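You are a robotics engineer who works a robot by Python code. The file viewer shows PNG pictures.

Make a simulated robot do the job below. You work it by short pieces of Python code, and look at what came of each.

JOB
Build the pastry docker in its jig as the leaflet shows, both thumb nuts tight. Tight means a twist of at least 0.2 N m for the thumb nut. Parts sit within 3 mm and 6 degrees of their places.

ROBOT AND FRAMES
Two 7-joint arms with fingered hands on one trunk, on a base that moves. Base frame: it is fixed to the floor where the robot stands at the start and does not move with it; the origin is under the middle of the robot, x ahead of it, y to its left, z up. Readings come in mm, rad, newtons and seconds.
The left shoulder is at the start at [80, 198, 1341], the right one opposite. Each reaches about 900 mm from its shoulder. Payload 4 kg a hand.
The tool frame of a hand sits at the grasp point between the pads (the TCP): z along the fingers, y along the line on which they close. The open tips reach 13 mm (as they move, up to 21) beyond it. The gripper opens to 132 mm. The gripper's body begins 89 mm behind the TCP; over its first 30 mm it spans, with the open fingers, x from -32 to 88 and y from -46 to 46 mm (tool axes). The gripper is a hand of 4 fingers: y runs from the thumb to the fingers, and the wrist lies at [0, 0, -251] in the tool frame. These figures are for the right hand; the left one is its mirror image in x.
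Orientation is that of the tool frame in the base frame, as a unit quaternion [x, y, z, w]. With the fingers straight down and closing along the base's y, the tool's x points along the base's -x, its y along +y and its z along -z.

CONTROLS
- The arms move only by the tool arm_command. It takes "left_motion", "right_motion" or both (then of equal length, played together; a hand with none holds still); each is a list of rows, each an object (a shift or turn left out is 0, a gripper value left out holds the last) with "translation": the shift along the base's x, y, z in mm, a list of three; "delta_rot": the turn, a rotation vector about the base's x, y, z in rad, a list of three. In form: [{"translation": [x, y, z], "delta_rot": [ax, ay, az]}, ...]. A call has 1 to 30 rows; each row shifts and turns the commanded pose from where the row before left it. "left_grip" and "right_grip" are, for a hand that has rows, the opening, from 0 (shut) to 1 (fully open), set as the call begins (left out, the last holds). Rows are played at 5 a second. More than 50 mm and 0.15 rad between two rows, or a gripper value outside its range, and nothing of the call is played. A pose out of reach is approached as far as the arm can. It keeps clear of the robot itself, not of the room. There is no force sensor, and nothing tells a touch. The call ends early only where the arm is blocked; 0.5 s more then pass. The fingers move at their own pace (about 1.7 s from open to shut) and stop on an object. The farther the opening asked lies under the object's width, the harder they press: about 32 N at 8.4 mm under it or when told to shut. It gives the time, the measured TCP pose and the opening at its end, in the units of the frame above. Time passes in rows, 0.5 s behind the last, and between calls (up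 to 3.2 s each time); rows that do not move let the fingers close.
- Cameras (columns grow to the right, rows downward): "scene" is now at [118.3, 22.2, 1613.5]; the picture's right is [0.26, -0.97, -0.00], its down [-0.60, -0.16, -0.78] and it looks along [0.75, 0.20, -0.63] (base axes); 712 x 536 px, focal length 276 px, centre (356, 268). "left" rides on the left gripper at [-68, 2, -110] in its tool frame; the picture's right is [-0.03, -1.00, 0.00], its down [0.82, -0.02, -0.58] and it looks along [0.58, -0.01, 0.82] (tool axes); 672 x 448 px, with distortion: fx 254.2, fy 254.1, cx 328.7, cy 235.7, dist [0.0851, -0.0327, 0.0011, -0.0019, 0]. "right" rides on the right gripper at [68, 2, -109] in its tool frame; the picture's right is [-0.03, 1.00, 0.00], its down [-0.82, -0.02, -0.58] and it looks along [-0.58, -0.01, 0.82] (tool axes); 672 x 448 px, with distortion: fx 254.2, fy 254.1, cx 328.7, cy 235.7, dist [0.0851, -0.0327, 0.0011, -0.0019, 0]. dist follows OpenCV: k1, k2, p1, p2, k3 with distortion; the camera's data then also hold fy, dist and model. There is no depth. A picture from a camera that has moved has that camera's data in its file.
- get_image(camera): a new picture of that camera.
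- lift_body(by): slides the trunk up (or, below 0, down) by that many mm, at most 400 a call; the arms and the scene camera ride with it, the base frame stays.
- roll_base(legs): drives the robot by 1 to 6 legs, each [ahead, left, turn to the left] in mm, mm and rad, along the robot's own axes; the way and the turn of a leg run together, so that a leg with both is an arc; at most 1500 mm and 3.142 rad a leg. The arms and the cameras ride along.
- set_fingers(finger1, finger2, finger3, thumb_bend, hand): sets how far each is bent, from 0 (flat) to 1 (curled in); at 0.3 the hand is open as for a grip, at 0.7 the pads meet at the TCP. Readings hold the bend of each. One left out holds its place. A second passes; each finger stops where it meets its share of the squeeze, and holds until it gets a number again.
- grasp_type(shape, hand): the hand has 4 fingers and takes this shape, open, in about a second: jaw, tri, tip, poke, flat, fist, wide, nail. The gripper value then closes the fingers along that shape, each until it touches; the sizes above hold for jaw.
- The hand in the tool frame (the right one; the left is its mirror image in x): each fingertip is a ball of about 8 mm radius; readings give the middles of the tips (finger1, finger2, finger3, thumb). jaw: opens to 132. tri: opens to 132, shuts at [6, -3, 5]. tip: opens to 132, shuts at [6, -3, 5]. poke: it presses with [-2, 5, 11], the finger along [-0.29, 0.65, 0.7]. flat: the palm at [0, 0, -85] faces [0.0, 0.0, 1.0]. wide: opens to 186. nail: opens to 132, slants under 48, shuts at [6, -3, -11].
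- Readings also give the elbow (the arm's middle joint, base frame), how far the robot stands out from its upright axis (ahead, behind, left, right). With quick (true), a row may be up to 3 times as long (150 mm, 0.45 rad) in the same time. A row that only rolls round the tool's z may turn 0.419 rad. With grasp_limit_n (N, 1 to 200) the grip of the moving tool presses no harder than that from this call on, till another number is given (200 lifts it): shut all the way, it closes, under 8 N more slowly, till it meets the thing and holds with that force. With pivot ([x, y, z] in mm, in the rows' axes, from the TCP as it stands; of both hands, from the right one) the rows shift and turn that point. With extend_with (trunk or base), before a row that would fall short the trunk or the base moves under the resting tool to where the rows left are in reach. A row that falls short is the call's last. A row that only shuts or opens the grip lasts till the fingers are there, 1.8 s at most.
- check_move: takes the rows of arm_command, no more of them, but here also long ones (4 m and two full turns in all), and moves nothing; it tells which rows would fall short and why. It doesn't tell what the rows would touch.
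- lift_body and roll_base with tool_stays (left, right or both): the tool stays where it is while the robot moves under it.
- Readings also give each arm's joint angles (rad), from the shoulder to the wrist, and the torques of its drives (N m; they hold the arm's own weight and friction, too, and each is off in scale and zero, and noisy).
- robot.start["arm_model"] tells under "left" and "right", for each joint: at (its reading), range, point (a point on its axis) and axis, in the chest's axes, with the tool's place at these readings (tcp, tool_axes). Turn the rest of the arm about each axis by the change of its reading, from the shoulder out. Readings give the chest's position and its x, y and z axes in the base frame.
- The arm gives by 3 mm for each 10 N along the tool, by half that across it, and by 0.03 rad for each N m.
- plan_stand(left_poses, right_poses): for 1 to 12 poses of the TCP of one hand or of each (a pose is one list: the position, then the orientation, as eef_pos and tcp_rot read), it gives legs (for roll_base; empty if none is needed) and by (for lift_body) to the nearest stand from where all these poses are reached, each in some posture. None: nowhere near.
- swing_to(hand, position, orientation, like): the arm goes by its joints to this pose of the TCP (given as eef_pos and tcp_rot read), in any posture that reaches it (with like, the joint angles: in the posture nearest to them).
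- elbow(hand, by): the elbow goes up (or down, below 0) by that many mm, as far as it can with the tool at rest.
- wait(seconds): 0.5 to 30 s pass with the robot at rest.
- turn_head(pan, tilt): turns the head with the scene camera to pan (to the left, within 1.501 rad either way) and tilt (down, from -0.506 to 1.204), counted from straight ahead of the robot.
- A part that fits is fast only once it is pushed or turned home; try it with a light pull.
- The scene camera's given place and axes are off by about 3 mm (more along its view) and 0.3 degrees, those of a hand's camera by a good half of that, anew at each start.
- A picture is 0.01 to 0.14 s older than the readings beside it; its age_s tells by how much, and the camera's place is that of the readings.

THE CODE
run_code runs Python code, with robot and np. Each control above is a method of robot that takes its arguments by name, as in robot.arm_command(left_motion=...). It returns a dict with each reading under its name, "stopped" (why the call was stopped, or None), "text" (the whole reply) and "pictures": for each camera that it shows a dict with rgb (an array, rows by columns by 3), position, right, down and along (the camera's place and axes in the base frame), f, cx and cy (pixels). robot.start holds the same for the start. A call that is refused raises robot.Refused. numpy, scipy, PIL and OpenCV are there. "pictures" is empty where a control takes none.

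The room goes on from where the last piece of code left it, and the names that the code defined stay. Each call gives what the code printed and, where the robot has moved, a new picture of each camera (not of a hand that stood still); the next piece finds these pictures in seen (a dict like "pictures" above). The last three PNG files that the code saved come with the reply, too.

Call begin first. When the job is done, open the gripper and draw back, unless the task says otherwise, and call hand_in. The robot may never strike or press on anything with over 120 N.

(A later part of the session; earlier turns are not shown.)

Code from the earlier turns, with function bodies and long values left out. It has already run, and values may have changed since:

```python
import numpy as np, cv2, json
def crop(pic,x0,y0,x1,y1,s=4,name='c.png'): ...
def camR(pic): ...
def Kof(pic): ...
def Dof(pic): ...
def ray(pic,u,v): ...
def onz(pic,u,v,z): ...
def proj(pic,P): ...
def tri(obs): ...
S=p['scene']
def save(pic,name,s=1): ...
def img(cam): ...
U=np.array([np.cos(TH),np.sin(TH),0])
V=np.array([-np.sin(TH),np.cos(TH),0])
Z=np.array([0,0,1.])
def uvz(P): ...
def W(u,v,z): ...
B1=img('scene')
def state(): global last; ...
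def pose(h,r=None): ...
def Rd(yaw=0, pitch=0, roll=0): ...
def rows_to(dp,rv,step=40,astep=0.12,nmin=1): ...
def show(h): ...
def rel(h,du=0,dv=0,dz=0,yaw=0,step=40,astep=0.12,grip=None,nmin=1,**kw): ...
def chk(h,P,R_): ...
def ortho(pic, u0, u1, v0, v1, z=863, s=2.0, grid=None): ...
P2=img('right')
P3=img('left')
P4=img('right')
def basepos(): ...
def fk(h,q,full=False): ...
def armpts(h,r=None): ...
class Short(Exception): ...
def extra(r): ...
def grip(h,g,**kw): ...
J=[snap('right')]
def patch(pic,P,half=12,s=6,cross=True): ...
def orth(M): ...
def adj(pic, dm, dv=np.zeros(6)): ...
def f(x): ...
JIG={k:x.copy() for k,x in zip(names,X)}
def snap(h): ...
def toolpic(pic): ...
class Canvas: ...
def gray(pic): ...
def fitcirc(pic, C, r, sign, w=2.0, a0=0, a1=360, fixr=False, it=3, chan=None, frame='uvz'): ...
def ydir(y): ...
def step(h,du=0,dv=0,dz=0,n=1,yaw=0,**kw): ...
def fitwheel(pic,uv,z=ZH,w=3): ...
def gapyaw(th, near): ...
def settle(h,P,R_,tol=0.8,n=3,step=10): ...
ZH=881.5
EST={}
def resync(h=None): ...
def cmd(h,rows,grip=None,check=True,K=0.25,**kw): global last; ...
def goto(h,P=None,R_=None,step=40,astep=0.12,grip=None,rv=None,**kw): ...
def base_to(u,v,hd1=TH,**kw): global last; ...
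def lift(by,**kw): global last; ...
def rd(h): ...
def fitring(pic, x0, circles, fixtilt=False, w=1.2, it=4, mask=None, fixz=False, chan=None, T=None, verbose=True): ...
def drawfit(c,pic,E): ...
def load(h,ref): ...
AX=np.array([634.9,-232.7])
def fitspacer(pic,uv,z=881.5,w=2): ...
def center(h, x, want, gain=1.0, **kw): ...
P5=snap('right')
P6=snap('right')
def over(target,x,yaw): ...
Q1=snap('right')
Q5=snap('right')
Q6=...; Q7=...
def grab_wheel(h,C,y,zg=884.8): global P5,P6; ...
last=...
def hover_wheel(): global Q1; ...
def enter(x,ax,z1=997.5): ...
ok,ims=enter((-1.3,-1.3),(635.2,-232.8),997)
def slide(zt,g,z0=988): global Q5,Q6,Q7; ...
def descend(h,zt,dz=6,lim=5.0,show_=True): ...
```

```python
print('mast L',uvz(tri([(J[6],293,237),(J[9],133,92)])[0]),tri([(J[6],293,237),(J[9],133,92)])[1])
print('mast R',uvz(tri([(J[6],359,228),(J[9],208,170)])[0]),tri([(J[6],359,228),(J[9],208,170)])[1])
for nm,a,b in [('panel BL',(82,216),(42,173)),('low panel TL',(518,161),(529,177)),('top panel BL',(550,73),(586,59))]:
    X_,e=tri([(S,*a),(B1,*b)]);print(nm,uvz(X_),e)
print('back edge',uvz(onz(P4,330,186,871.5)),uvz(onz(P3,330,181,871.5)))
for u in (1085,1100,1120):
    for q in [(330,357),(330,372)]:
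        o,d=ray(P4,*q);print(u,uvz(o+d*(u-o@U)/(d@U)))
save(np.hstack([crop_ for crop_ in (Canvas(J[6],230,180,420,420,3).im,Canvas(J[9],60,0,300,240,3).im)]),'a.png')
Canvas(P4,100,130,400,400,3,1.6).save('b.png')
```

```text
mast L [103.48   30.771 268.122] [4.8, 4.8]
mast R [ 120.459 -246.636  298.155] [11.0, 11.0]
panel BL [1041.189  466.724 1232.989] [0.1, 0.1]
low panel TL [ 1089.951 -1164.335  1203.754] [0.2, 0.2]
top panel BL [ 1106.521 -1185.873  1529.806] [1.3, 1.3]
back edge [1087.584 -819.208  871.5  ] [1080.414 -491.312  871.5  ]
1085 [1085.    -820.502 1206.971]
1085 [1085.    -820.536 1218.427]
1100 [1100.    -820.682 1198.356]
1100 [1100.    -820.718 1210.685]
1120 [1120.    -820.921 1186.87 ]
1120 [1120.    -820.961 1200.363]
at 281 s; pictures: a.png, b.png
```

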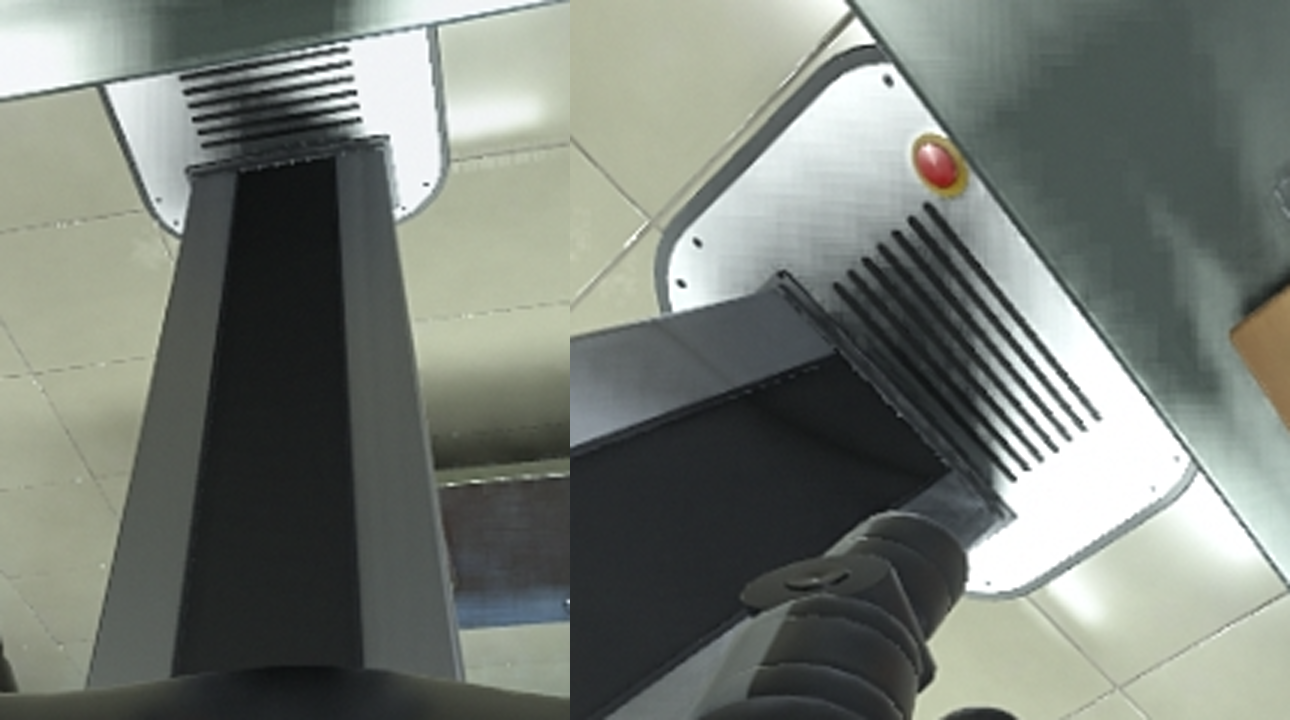

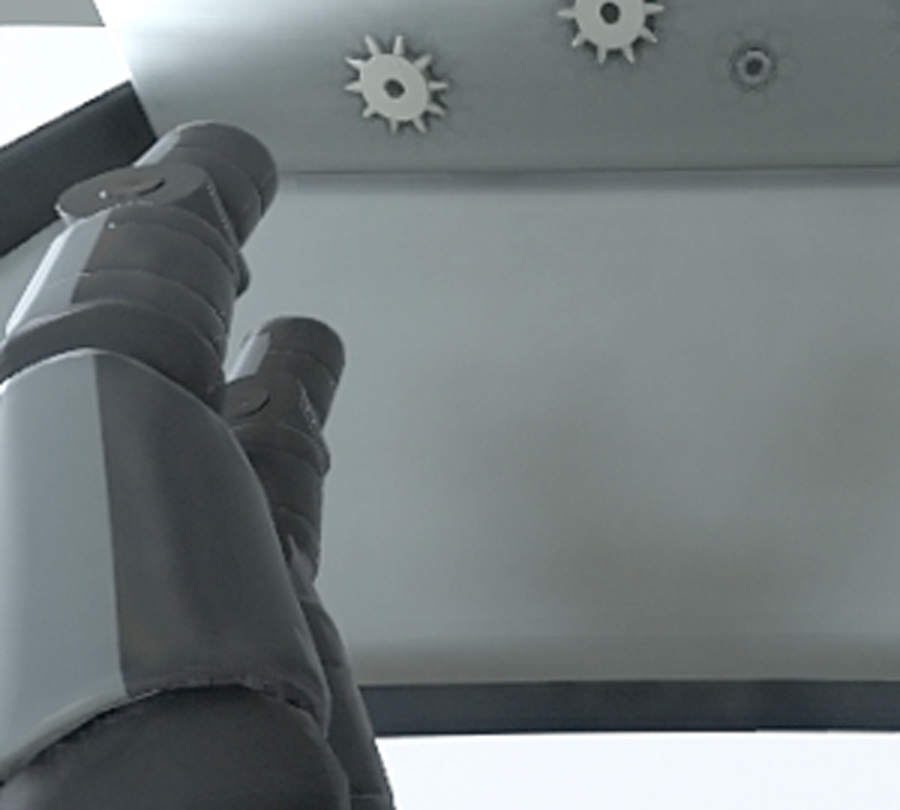

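```python
def edge_row(pic,col,r0,r1,sg):
    g=gray(pic)[r0:r1,col-2:col+3].mean(1);d=sg*np.gradient(g);k=d.argmax();w=np.clip(d[k-1:k+2],0,None)
    return r0+(np.arange(k-1,k+2)*w).sum()/w.sum()
def line_uz(obs):
    A=[];b=[]
    for pic,c_,r_ in obs:
        o,d=ray(pic,c_,r_);o=uvz(o);d=uvz(d);n=np.array([d[2],-d[0]]);n/=np.linalg.norm(n);A.append(n);b.append(n@o[[0,2]])
    x,*_=np.linalg.lstsq(np.array(A),np.array(b),rcond=None);return x,np.array(A)@x-b
Sx=img('scene')
print('white edge',line_uz([(P4,330,edge_row(P4,330,365,385,1)),(B1,330,edge_row(B1,330,162,180,-1)),(Sx,440,edge_row(Sx,440,110,135,-1))]))
print('frame-wall',line_uz([(P4,330,edge_row(P4,330,348,366,-1)),(P2,290,edge_row(P2,60,385,420,-1))]))
print(edge_row(P4,330,348,366,-1),edge_row(P3,330,340,358,-1),edge_row(P3,330,356,375,1))
print('white edge L',line_uz([(P3,330,edge_row(P3,330,356,375,1)),(B1,330,edge_row(B1,330,162,180,-1))]))
```

```text
white edge (array([1057.56 , 1234.633]), array([-0.888,  0.459,  0.43 ]))
frame-wall (array([1278.415, 1094.496]), array([0., 0.]))
356.12522045855377 348.01240694789084 364.2198200812536
white edge L (array([ 995.304, 1262.731]), array([0., 0.]))
at 281 s; pictures: none, as the robot has not moved
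```

```python
goto('right',(680,-400,1080),Rd(0))
goto('right',(780,-400,1170),Rd(0,pitch=50));last=robot.wait(seconds=0.5);show('right')
PW=snap('right');print(uvz(PW['position']))
Canvas(PW,230,100,430,380,3).save('a.png')
print(gray(PW)[150:300:2,330].round(0))
```

```text
right uvz [ 777.6 -400.1 1170.1] yaw 0.8 zax [ 0.764  0.003 -0.645] grip 48.6 q [0.005, -0.503, 1.159, 1.613, 2.635, 1.674, 1.059] chest [ 197. -204. 1424.]
[ 650.625 -400.071 1188.103]
[110. 110. 110. 111. 111. 111. 110. 110. 110. 109. 110. 111. 110. 111. 111. 111. 113. 111. 110. 111. 111. 111. 112. 110. 111. 110. 109. 110. 110. 111. 110.
 109. 110. 110. 109. 109. 108. 107. 108. 107. 106. 107. 107. 106. 107. 106. 105. 105. 105. 106. 105. 104. 100.  91.  71.  62.  58.  54.  46.  45.  39.  41.
  28.  34.  25.  35.  44.  40.  29. 214. 242. 242. 243. 243. 243.]
at 288 s; pictures: scene, right, a.png
```

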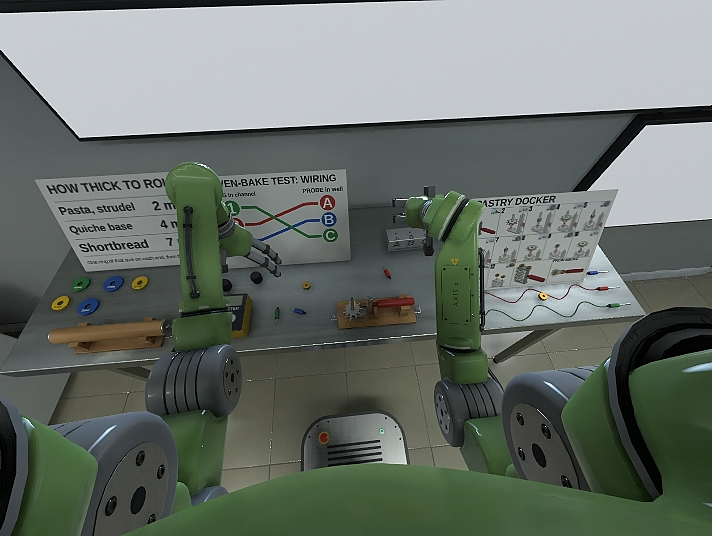

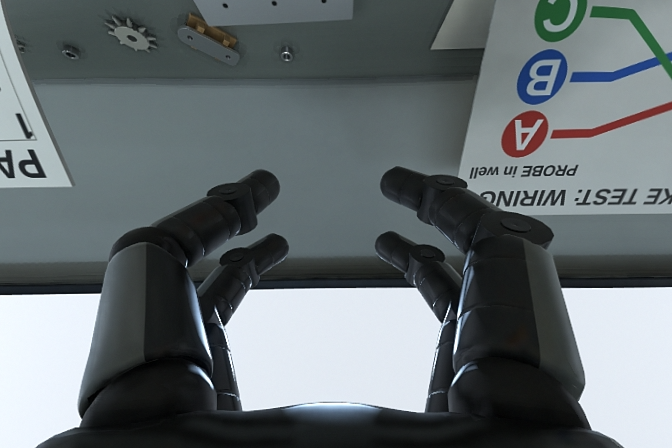

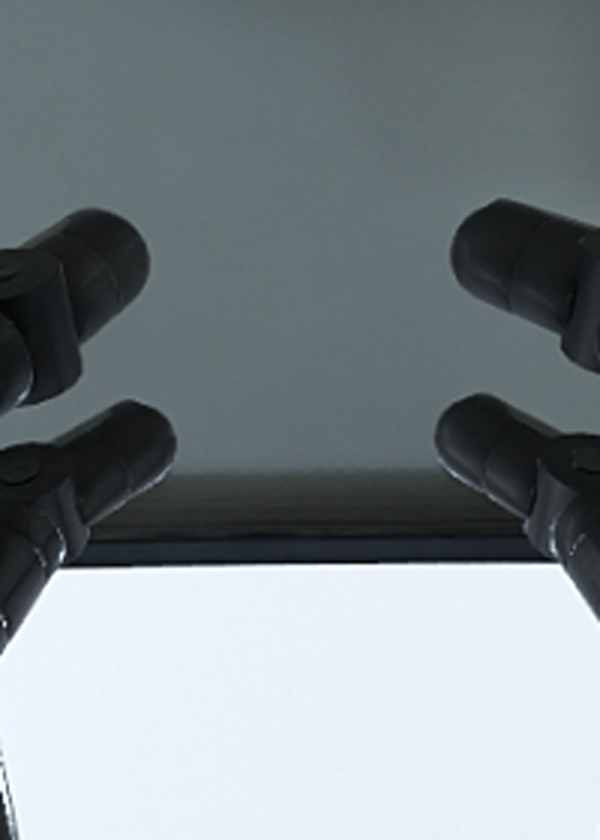

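```python
rw=edge_row(PW,330,280,295,1);print(rw)
print('white edge',line_uz([(P4,330,edge_row(P4,330,365,385,1)),(PW,330,rw),(Sx,440,edge_row(Sx,440,110,135,-1)),(B1,330,edge_row(B1,330,162,180,-1))]))
print('frame lower edge',line_uz([(P4,330,356.1),(PW,330,277.5)]))
print('table back edge',line_uz([(P4,330,185.5),(PW,330,77)]))
for r_ in (256,265,277.5):
    o,d=ray(PW,330,r_);print(r_,[uvz(o+d*(u-o@U)/(d@U))[2].round(0) for u in (1060,1100,1130)])
goto('right',(680,-400,1080),Rd(0));show('right')
```

```text
287.6485995457986
white edge (array([1056.919, 1234.964]), array([-0.891,  0.008,  0.469,  0.417]))
frame lower edge (array([1061.793, 1219.658]), array([-0., -0.]))
table back edge (array([1088.765,  866.551]), array([0., 0.]))
256 [np.float64(1186.0), np.float64(1185.0), np.float64(1185.0)]
265 [np.float64(1200.0), np.float64(1201.0), np.float64(1202.0)]
277.5 [np.float64(1220.0), np.float64(1223.0), np.float64(1225.0)]
right uvz [ 680.2 -397.6 1080.1] yaw 0.0 zax [ 0.006  0.005 -1.   ] grip 48.6 q [0.003, -0.382, 1.548, 0.833, 2.056, 2.632, 0.485] chest [ 197. -204. 1429.]
at 290 s; pictures: scene, right
```

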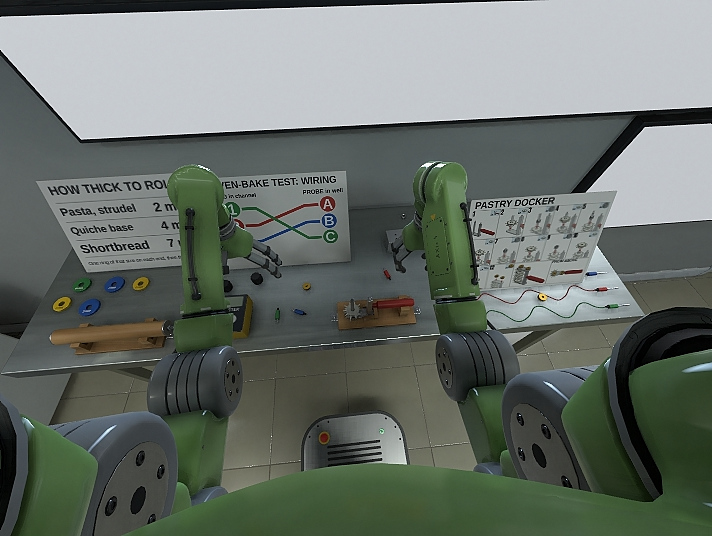

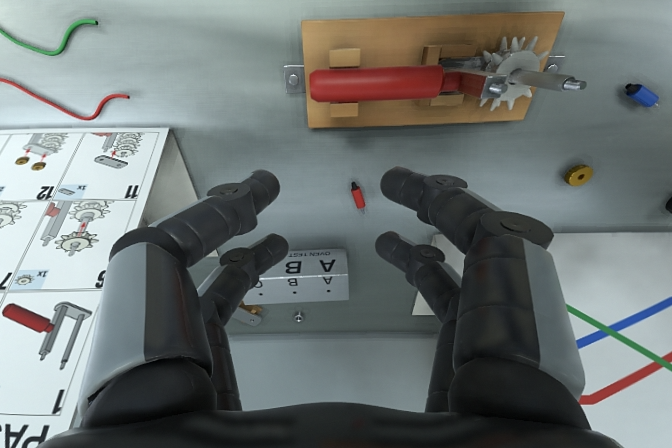

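```python
goto('right',(760,-390,985),Rd(0));show('right')
goto('left',(690,0,1120),Rd(90))
goto('left',(680,-130,1170),Rd(90,roll=-50));last=robot.wait(seconds=0.5);show('left')
PL=snap('left');ap=armpts('right');print(ap)
# side view: plane through the arm
def side(pic,h,s=2.2):
    ap=armpts(h);w=ap[5];e=ap[3];a=(w-e)*[1,1,0];a/=np.linalg.norm(a)
    xs=np.arange(-420,140,1/s);zs=np.arange(140,-300,-1/s);X_,Z_=np.meshgrid(xs,zs)
    Pq=(w+X_[...,None]*a+Z_[...,None]*Z).reshape(-1,3)@np.array([U,V,Z]);q=proj(pic,Pq).reshape(*X_.shape,2).astype(np.float32)
    o=cv2.remap(pic['rgb'],q[...,0],q[...,1],cv2.INTER_CUBIC)
    for x_ in range(-400,140,50):
        for z_ in range(-250,140,50): cv2.circle(o,(int((x_+420)*s),int((140-z_)*s)),2,(255,255,0),-1)
    for p_ in ap[2:]: cv2.circle(o,(int(((p_-w)@a+420)*s),int((140-(p_-w)[2])*s)),4,(255,0,0),-1)
    return o
save(side(PL,'right'),'a.png')
```

```text
right uvz [ 757.3 -388.3  984.5] yaw 0.2 zax [-0.002  0.001 -1.   ] grip 48.6 q [-0.017, 0.068, 0.951, 0.785, 2.327, 2.264, 0.778] chest [ 197. -204. 1429.]
left uvz [ 682.7 -129.  1170.6] yaw 90.0 zax [ 0.004 -0.769 -0.639] grip 131.8 q [0.164, -0.311, 1.559, 0.735, 1.984, -2.557, -1.888] chest [ 198. -204. 1422.]
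[[ 275.122 -400.646 1522.839]
 [ 275.185 -400.655 1422.738]
 [ 284.757 -400.459 1255.056]
 [ 448.183 -396.08  1202.438]
 [ 551.583 -393.326 1190.423]
 [ 753.115 -388.018 1239.332]
 [ 753.491 -387.966 1169.332]
 [ 754.446 -387.849  988.031]]
at 298 s; pictures: scene, right, left, a.png
```

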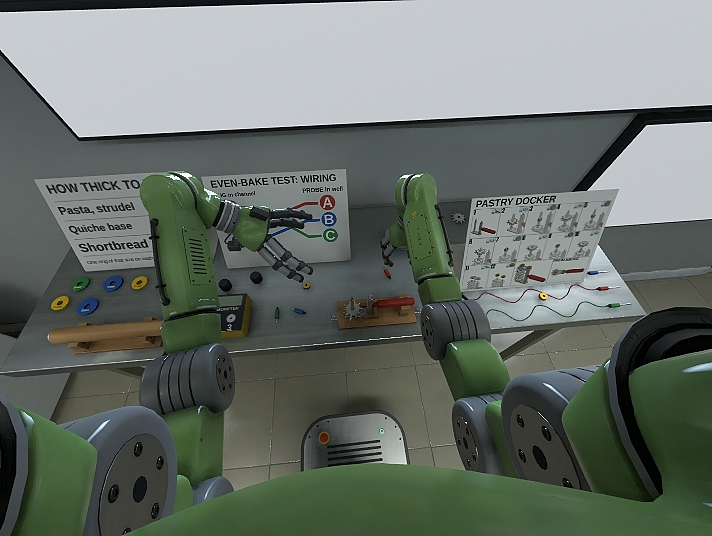

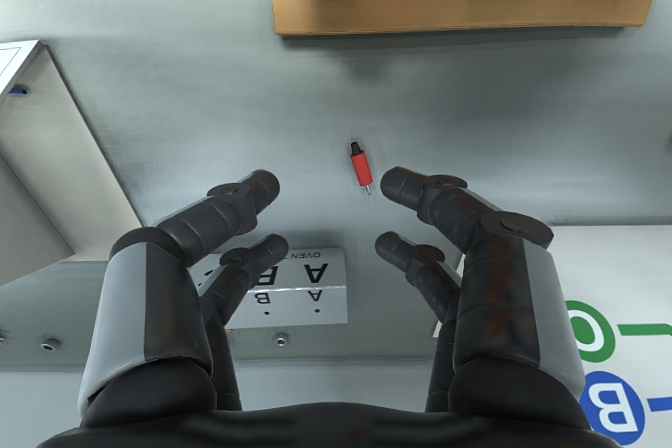

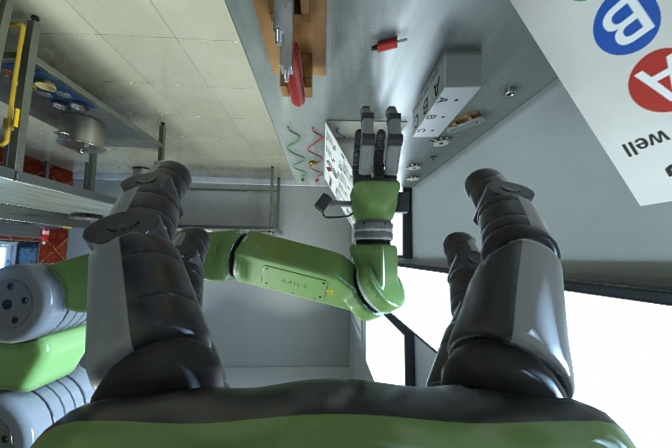

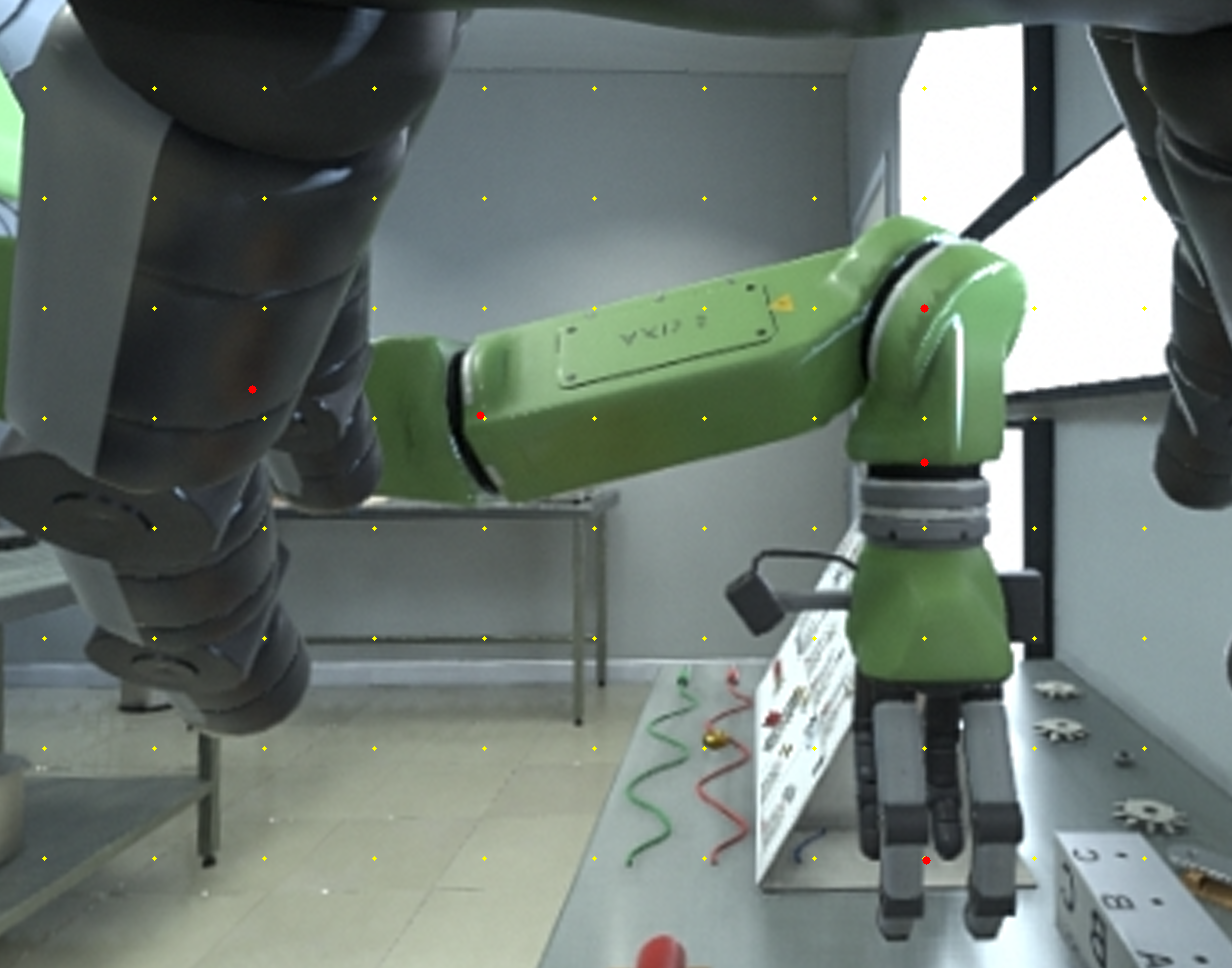

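```python
goto('left',(660,80,1100),Rd(130))
goto('left',(560,300,1090),Rd(180))
goto('left',(400,430,1090),Rd(-150));show('left')
goto('right',(740,-395,1000),Rd(0),grip=0.21)
base_to(385,-265);show('right');show('left')
def clear(h='right'):
    ap=armpts(h);w=ap[5];f=ap[4];e=ap[3];d=w-f
    pitch=np.degrees(np.arcsin(d[2]/np.linalg.norm(d)))
    top=np.c_[np.full(44,828.),np.linspace(-1002,-572,44),np.full(44,1143.)]
    def seg(a,b):
        t=np.clip(((top-a)@(b-a))/((b-a)@(b-a)),0,1);return np.linalg.norm(top-(a+t[:,None]*(b-a)),axis=1).min()
    c=min(seg(f,w)-42,seg(e,f)-58,seg(w,ap[6])-45)
    pc=np.hypot(max(1057-w[0],0),max(1220-w[2],0))-47
    print('pitch %.1f leaflet gap %.0f panel gap %.0f wrist'%(pitch,c,pc),w.round(0));return c
clear()
P=snap('right');save(ortho(P,930,1110,-640,-380,ZH,5,grid=20),'a.png')
```

```text
left uvz [ 398.2  430.1 1090.1] yaw -150.3 zax [ 0.002 -0.    -1.   ] grip 131.8 q [1.285, -0.093, 1.422, 0.63, 1.037, -2.564, -1.311] chest [ 196. -203. 1432.]
base [ 385.416 -267.657    0.608]
right uvz [ 926.5 -455.8 1002.4] yaw 0.3 zax [ 0.001  0.002 -1.   ] grip 27.3 q [-0.003, -0.052, 1.11, 0.757, 2.314, 2.283, 0.752] chest [ 385. -266. 1434.]
left uvz [ 587.   367.4 1090.6] yaw -149.9 zax [-0.002 -0.002 -1.   ] grip 131.8 q [1.281, -0.089, 1.422, 0.623, 1.035, -2.564, -1.304] chest [ 385. -266. 1434.]
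pitch 14.1 leaflet gap 100 panel gap 87 wrist [ 923. -457. 1255.]
at 309 s; pictures: scene, right, left, a.png
```

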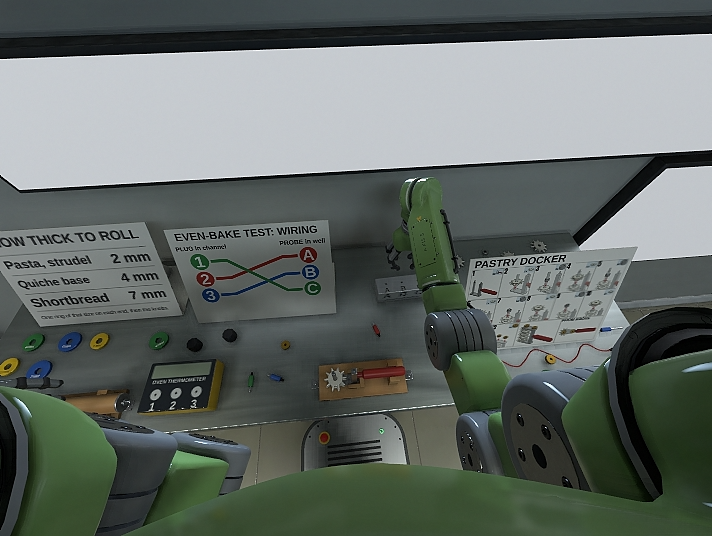

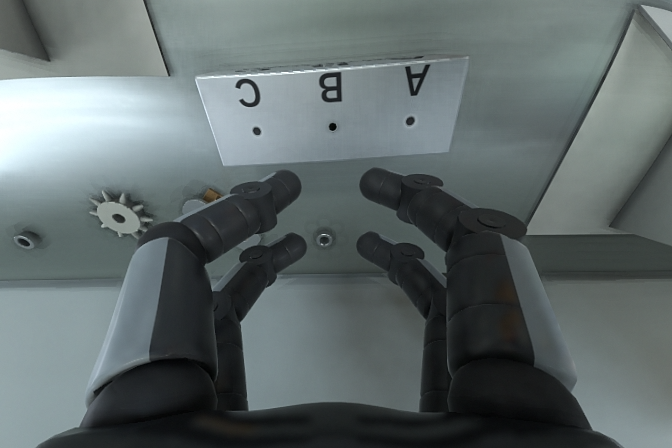

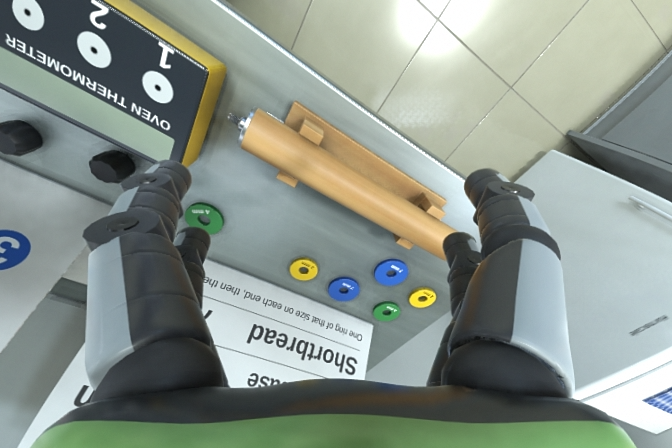

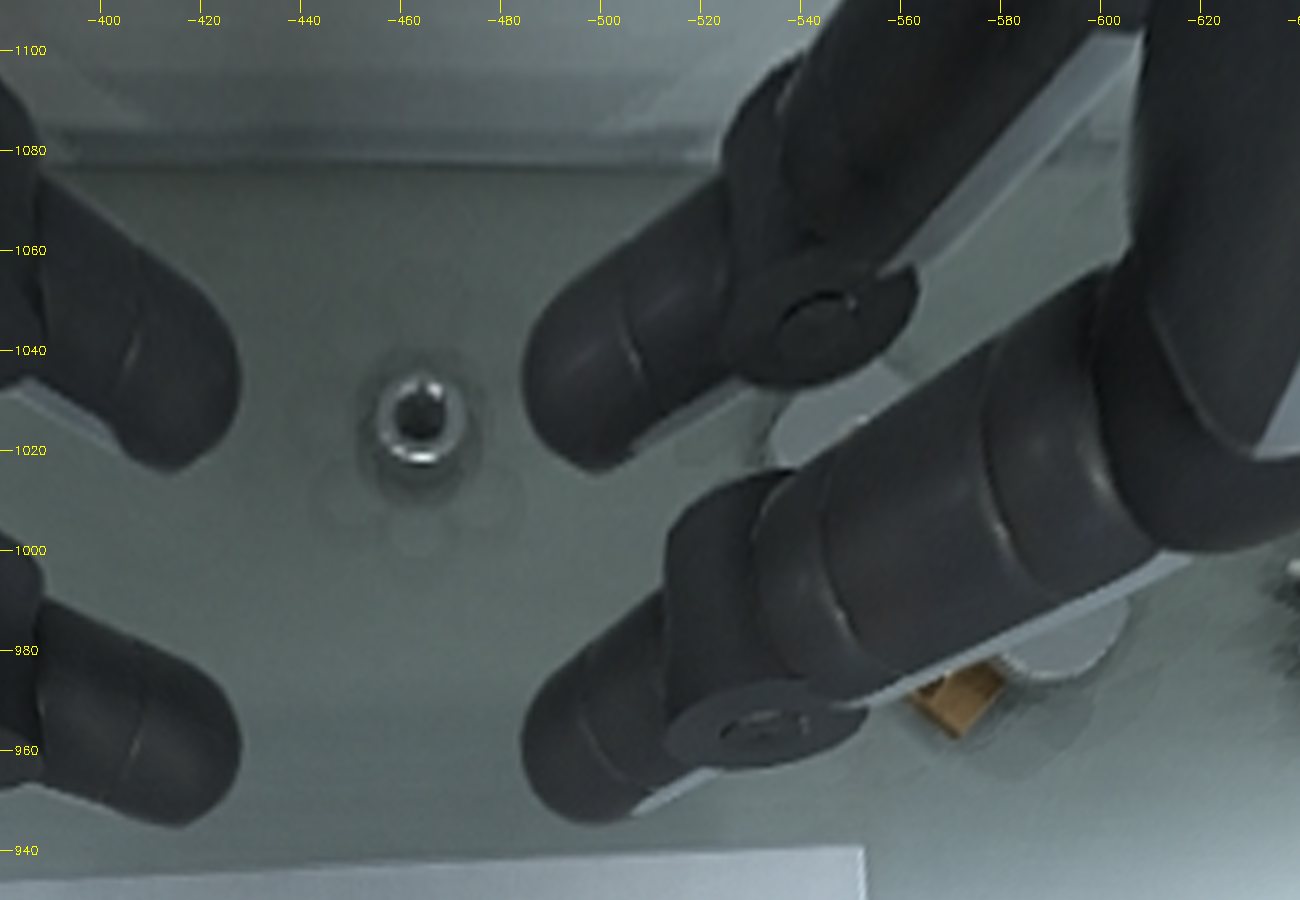

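```python
C=fitspacer(P,(1026.3,-464))
goto('right',(985,-464,995),Rd(0),step=20);clear()
def elbow(h,by):
    global last
    last=robot.elbow(hand=h,by=by);e=extra(last)
    if e: print(e)
elbow('right',80);show('right');clear()
for z in (965,935,912):
    goto('right',(985,-464,z),Rd(0),step=15);show('right');clear()
elbow('right',80);show('right');clear()
goto('right',(C[0]-18,C[1],905),Rd(0),step=10);show('right');clear()
P=snap('right');C=fitspacer(P,C)
c=Canvas(P,280,170,380,280,7,1.5);c.circ(W(*C),5.5);c.circ(W(*C),8.7);c.save('a.png')
```

```text
spacer hole [1026.63 -464.11  881.5 ] 5.18 0.09 outer [1026.46 -464.2   881.5 ] 8.87 0.1
pitch 9.6 leaflet gap 81 panel gap 30 wrist [ 980. -465. 1248.]
{'right hand out of reach, approached as far as the arm can': 'row 1'}
right uvz [ 983.7 -464.4  993.8] yaw -0.1 zax [ 0.002  0.001 -1.   ] grip 27.3 q [0.014, 0.253, 1.211, 0.082, 2.545, 1.873, 0.976] chest [ 385. -266. 1434.]
pitch -1.4 leaflet gap 105 panel gap 30 wrist [ 980. -465. 1247.]
right uvz [ 985.3 -463.8  963.2] yaw -0.1 zax [ 0.002  0.001 -1.   ] grip 27.3 q [0.014, 0.262, 1.117, 0.164, 2.55, 1.864, 0.979] chest [ 385. -267. 1419.]
pitch -1.5 leaflet gap 86 panel gap 27 wrist [ 983. -465. 1217.]
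right uvz [ 986.8 -463.9  935.9] yaw -0.1 zax [ 0.004  0.001 -1.   ] grip 27.3 q [0.012, 0.269, 1.023, 0.232, 2.562, 1.838, 0.993] chest [ 385. -267. 1412.]
pitch -2.6 leaflet gap 75 panel gap 34 wrist [ 982. -464. 1189.]
right uvz [ 984.6 -464.4  911.8] yaw -0.1 zax [ 0.002  0.001 -1.   ] grip 27.3 q [0.014, 0.284, 0.948, 0.244, 2.59, 1.778, 1.019] chest [ 385. -267. 1412.]
pitch -5.4 leaflet gap 69 panel gap 47 wrist [ 981. -465. 1165.]
{'right hand out of reach, approached as far as the arm can': 'row 1'}
right uvz [ 984.7 -464.6  911.7] yaw -0.1 zax [ 0.002  0.001 -1.   ] grip 27.3 q [0.014, 0.3, 0.96, 0.175, 2.616, 1.717, 1.047] chest [ 385. -264. 1418.]
pitch -7.7 leaflet gap 74 panel gap 47 wrist [ 981. -463. 1165.]
right uvz [1010.3 -463.6  903.1] yaw 0.3 zax [-0.001 -0.004 -1.   ] grip 27.3 q [0.012, 0.499, 0.728, 0.166, 2.635, 1.669, 1.061] chest [ 385. -266. 1416.]
pitch -10.1 leaflet gap 65 panel gap 33 wrist [1007. -463. 1158.]
spacer hole [1023.8  -464.71  881.5 ] 5.4 0.1 outer [1023.87 -464.72  881.5 ] 8.78 0.05
at 317 s; pictures: scene, right, a.png
```

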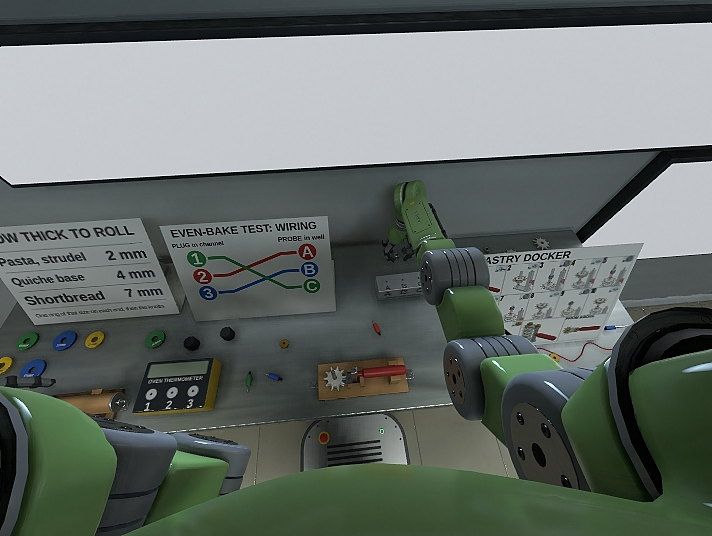

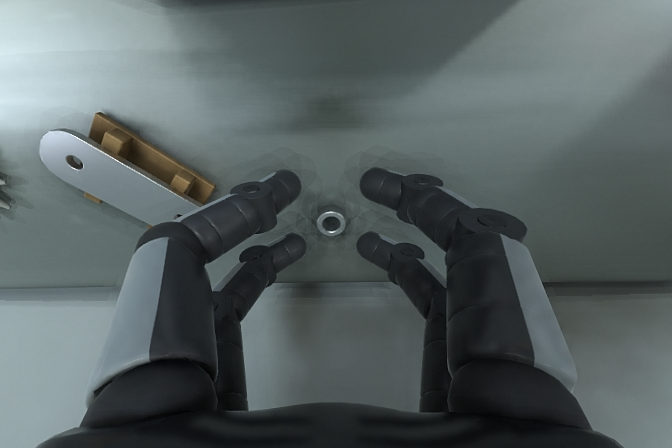

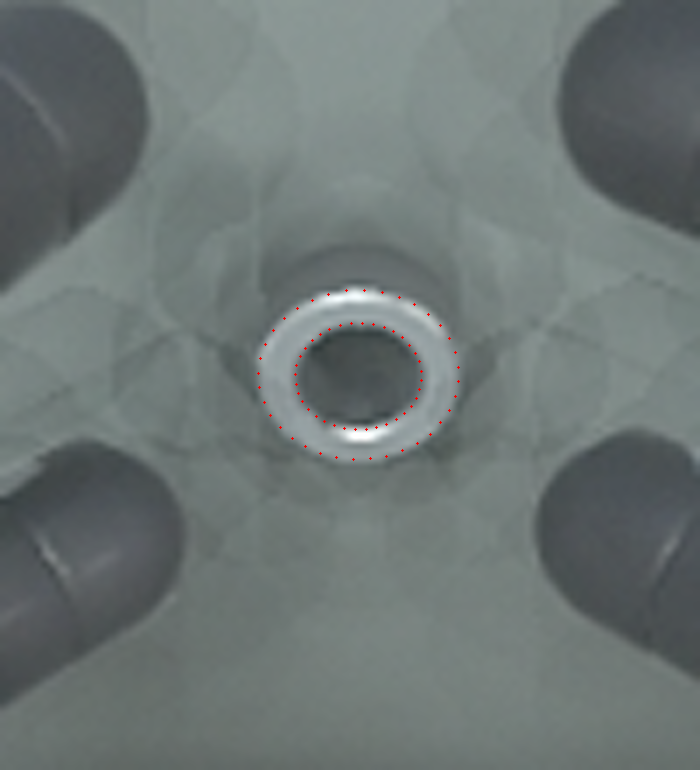

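```python
SP=[(5.55,0,1,0,360),(8.7,0,0,-70,70)]
def grab_spacer(h,C,y,zg=885.0):
    global P5,P6
    T0=C-18*ydir(y)
    goto(h,(T0[0],T0[1],890),Rd(y),step=8,grip=0.21);rd(h)
    P=snap(h);zz=(EST[h][0][2]+pose(h)[0][2])/2
    x,E=fitring(P,(-18,0,zz-ZH,0,0),SP,fixtilt=True,fixz=True,w=2)
    if np.hypot(x[0]+18,x[1])>3: raise Short('spacer not where expected')
    center(h,x,(-18,0));descend(h,zg,2.6)
    P4=snap(h);x,E=fitring(P4,(-18,0,3.5,0,0),SP,fixtilt=True,fixz=True,w=2)
    if abs(x[0]+18)>0.9: center(h,x,(-18,0));P4=snap(h);x,E=fitring(P4,(-18,0,3.5,0,0),SP,fixtilt=True,fixz=True,w=2)
    grip(h,0.0,grasp_limit_n=8,K=0);step(h,n=3,K=0);rd(h);P5=snap(h)
    step(h,dz=20,n=4);rd(h);P6=snap(h)
    save(np.hstack([Canvas(q,295,195,365,285,7,1.5).im for q in (P4,P5,P6)]),'a.png')
    x,E=fitring(P6,(-18,0,3.5,0,0),SP,w=2,fixtilt=True,fixz=True);return x
xs=grab_spacer('right',C,0);clear()
```

```text
meas [1008.6 -464.9  891. ] aim [1006.5 -464.8  890.2] tq [-1.26, 13.58, 9.89, 10.48, -0.29, -0.04, -0.09] w 27.3 tips [21.9, 5.4, 21.8, 5.0, -22.1, 4.9, -21.6, 4.8]
in hand [-19.1    0.63   9.12   0.     0.  ] med px 0.24
meas [1008.2 -465.3  888.3] aim [1007.5 -464.5  887.5] tq [-0.94, 13.76, 10.0, 10.61, -0.22, 0.01, -0.14] w 27.3 tips [21.9, 5.4, 21.8, 5.0, -22.1, 4.9, -21.6, 4.8]
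meas [1007.1 -465.8  884.1] aim [1007.5 -464.5  885. ] tq [-1.69, 14.08, 10.35, 10.34, -0.13, -0.16, -0.02] w 27.3 tips [21.9, 5.4, 21.8, 5.0, -22.1, 4.9, -21.6, 4.8]
in hand [-18.82   0.68   3.5    0.     0.  ] med px 0.24
meas [1007.1 -465.8  884.2] aim [1007.5 -464.5  885. ] tq [-1.2, 14.08, 9.71, 10.49, -0.16, -0.13, -0.05] w 5.8 tips [5.0, 4.0, 14.5, 5.2, -13.3, 5.1, -6.2, 4.6]
meas [1006.4 -464.4  903.6] aim [1007.2 -464.5  904.6] tq [-1.23, 13.94, 9.84, 10.22, -0.17, -0.05, -0.04] w 5.8 tips [5.0, 4.0, 14.5, 5.2, -13.3, 5.1, -6.2, 4.6]
in hand [-20.54  -0.76   3.5   -0.     0.  ] med px 0.24
pitch -7.8 leaflet gap 62 panel gap 36 wrist [1003. -464. 1157.]
at 323 s; pictures: scene, right, a.png
```

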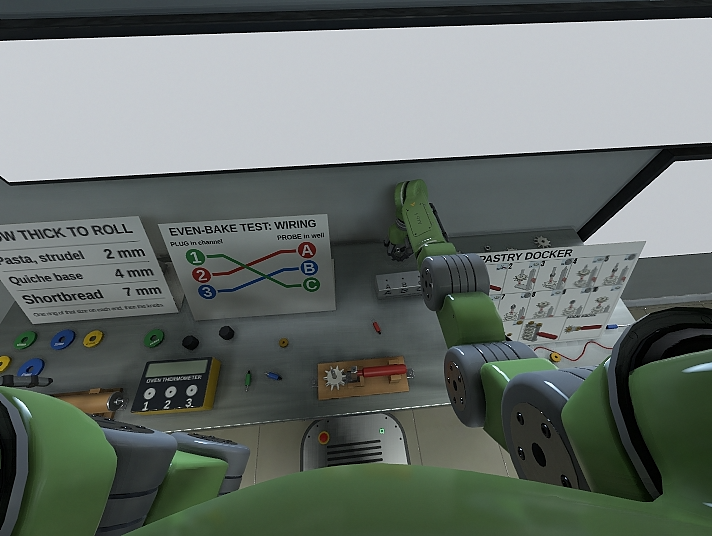

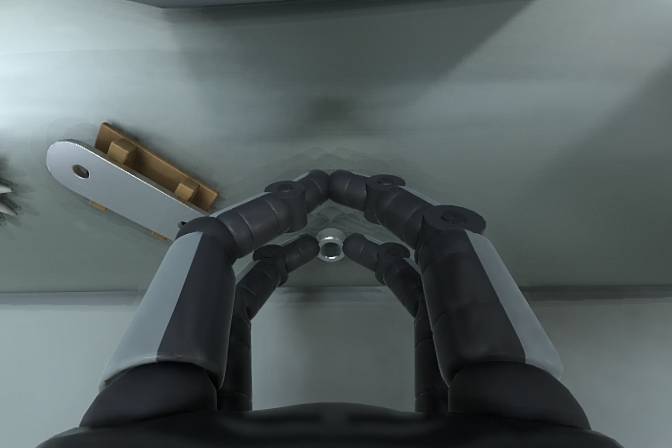

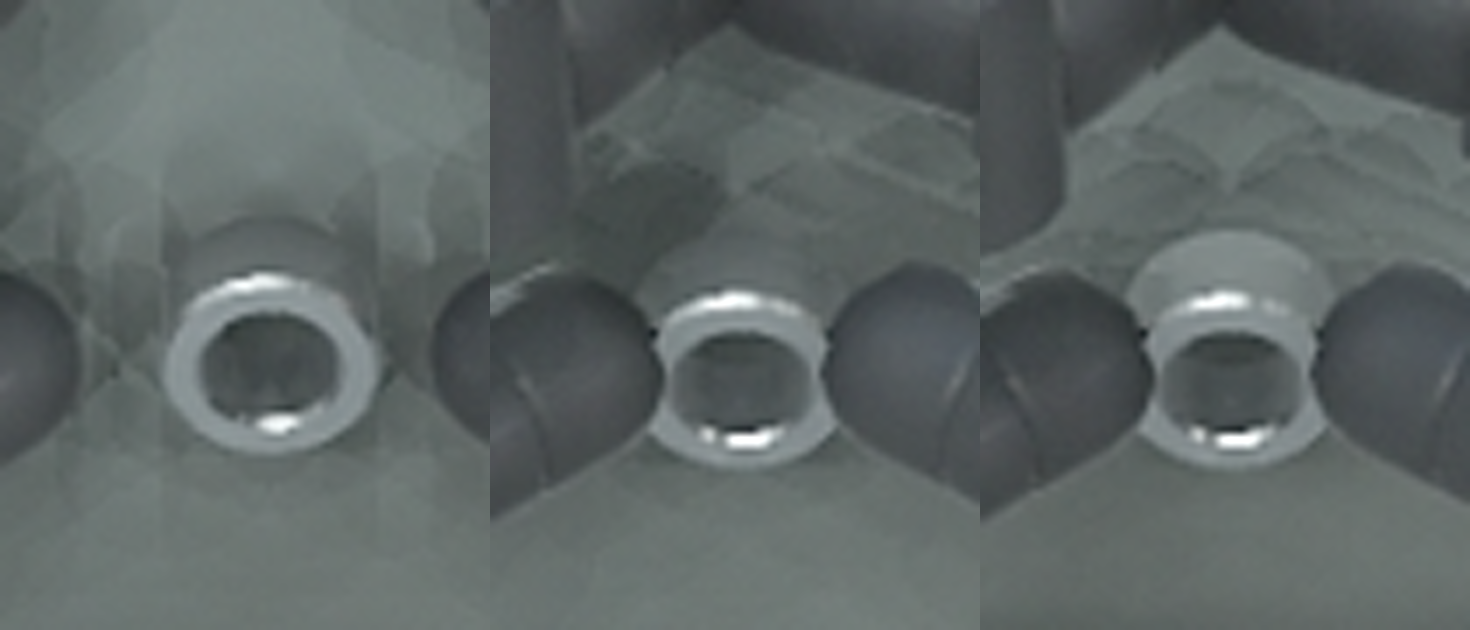

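```python
goto('right',(982,-464,912),Rd(0),step=12)
goto('right',(980,-464,1000),Rd(0),step=20);clear()
goto('right',(900,-455,1040),Rd(0),step=25);show('right')
base_to(200,-200)
lift(last['trunk travel left (down, up)'][1]) if last['trunk travel left (down, up)'][1]>8 else None
def hover_spacer(xs):
    global Q1
    goto('right',(635,-310,1050),Rd(-90),step=25)
    T0=over(AX,xs,-90)
    goto('right',(T0[0],T0[1],1035),Rd(-90),step=20)
    goto('right',(T0[0],T0[1],1022),Rd(-90),step=8);rd('right')
    Q1=snap('right');x,E=fitring(Q1,xs,SP,fixtilt=True,fixz=True)
    c=Canvas(Q1,300,190,365,290,9,1.3);drawfit(c,Q1,E)
    for k in 'AB': c.circ(W(*JIG[k]),3,n=16)
    save(np.hstack([c.im,np.pad(patch(Q1,np.array([AX[0],AX[1],991.5]),12,16),((0,900-384),(0,0),(0,0)))]),'a.png');return x
xs=hover_spacer(xs)
```

```text
pitch 6.8 leaflet gap 92 panel gap 34 wrist [ 976. -466. 1255.]
right uvz [ 901.  -455.3 1040.7] yaw -0.2 zax [ 0.004  0.005 -1.   ] grip 5.4 q [-0.003, -0.251, 1.613, 0.463, 2.311, 2.295, 0.754] chest [ 383. -265. 1414.]
base [ 204.885 -198.345    0.608]
meas [ 636.6 -212.9 1022.1] aim [ 635.9 -212.3 1022. ] tq [-1.06, 6.57, 9.47, 12.25, -0.04, -0.1, -0.08] w 5.4 tips [5.0, 4.0, 14.5, 5.2, -13.3, 5.1, -6.2, 4.6]
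in hand [-20.51  -0.65   3.5   -0.     0.  ] med px 0.15
at 337 s; pictures: scene, right, left, a.png
```

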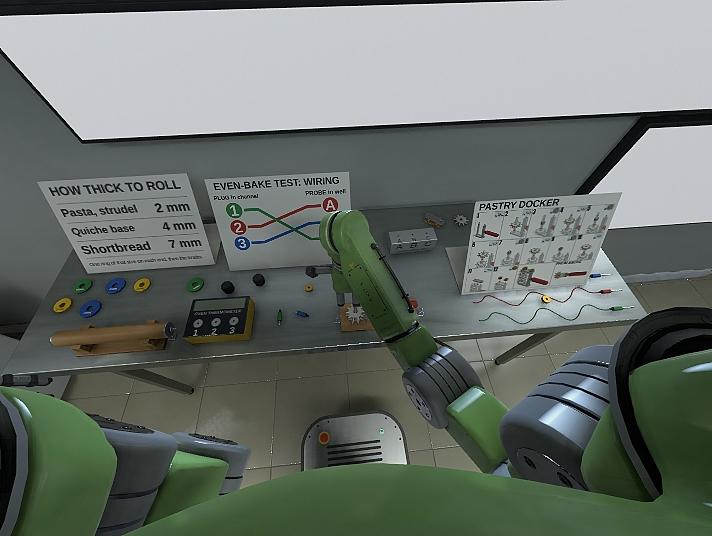

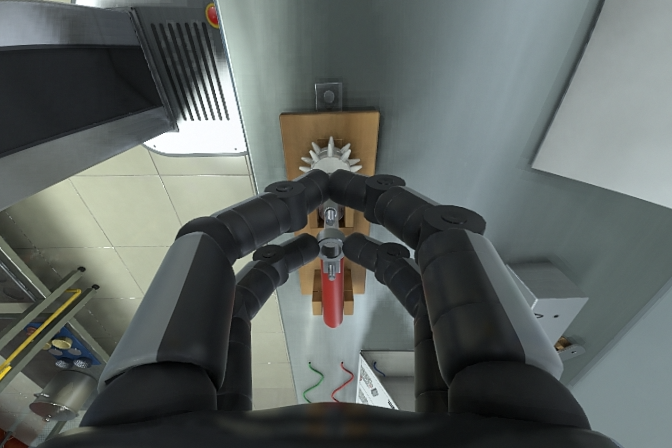

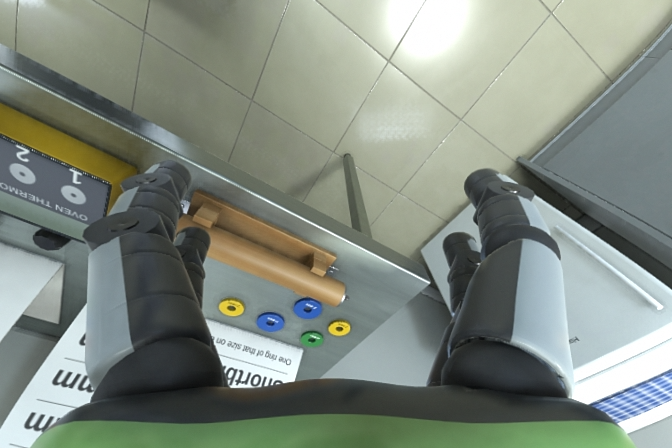

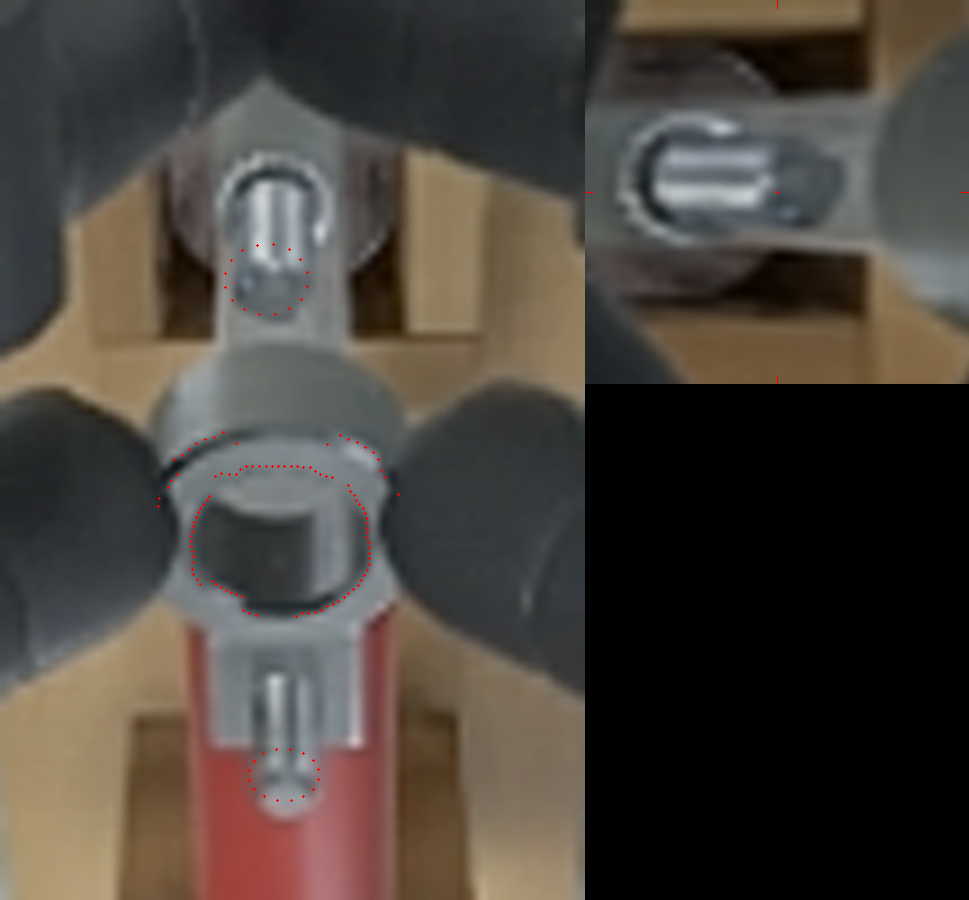

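```python
def intool(pic,uv,depth):
    return onz(toolpic(pic),uv[0],uv[1],depth)
c=Canvas(Q1,300,190,365,290,9)
st=intool(Q1,c.inv(269,292),EST['right'][0][2]-991.5);print(st)
d=center('right',st,xs,K=0);print(uvz(d))
ims=[]
goto('right',uvz(EST['right'][0])*[1,1,0]+[0,0,1008],step=8,K=0);rd('right')
ok=descend('right',998,3.4,show_=False);ims.append(snap('right'))
ok=descend('right',995,3);ims.append(snap('right'))
save(np.hstack([Canvas(q,305,215,360,280,12,1.5).im for q in ims]),'a.png')
```

```text
[-19.367  -1.267  30.525]
[-0.617  1.144  0.   ]
meas [ 636.4 -211.4 1009.5] aim [ 635.3 -211.2 1008. ] tq [-1.71, 6.81, 9.26, 11.23, 0.01, -0.24, -0.07] w 5.4 tips [5.0, 4.0, 14.5, 5.2, -13.3, 5.1, -6.2, 4.6]
meas [ 635.4 -210.7  997.2] aim [ 635.3 -211.2  995. ] tq [-0.92, 7.77, 9.76, 11.36, -0.06, -0.15, -0.05] w 5.4 tips [5.0, 4.0, 14.5, 5.2, -13.3, 5.1, -6.2, 4.6]
at 341 s; pictures: scene, right, a.png
```

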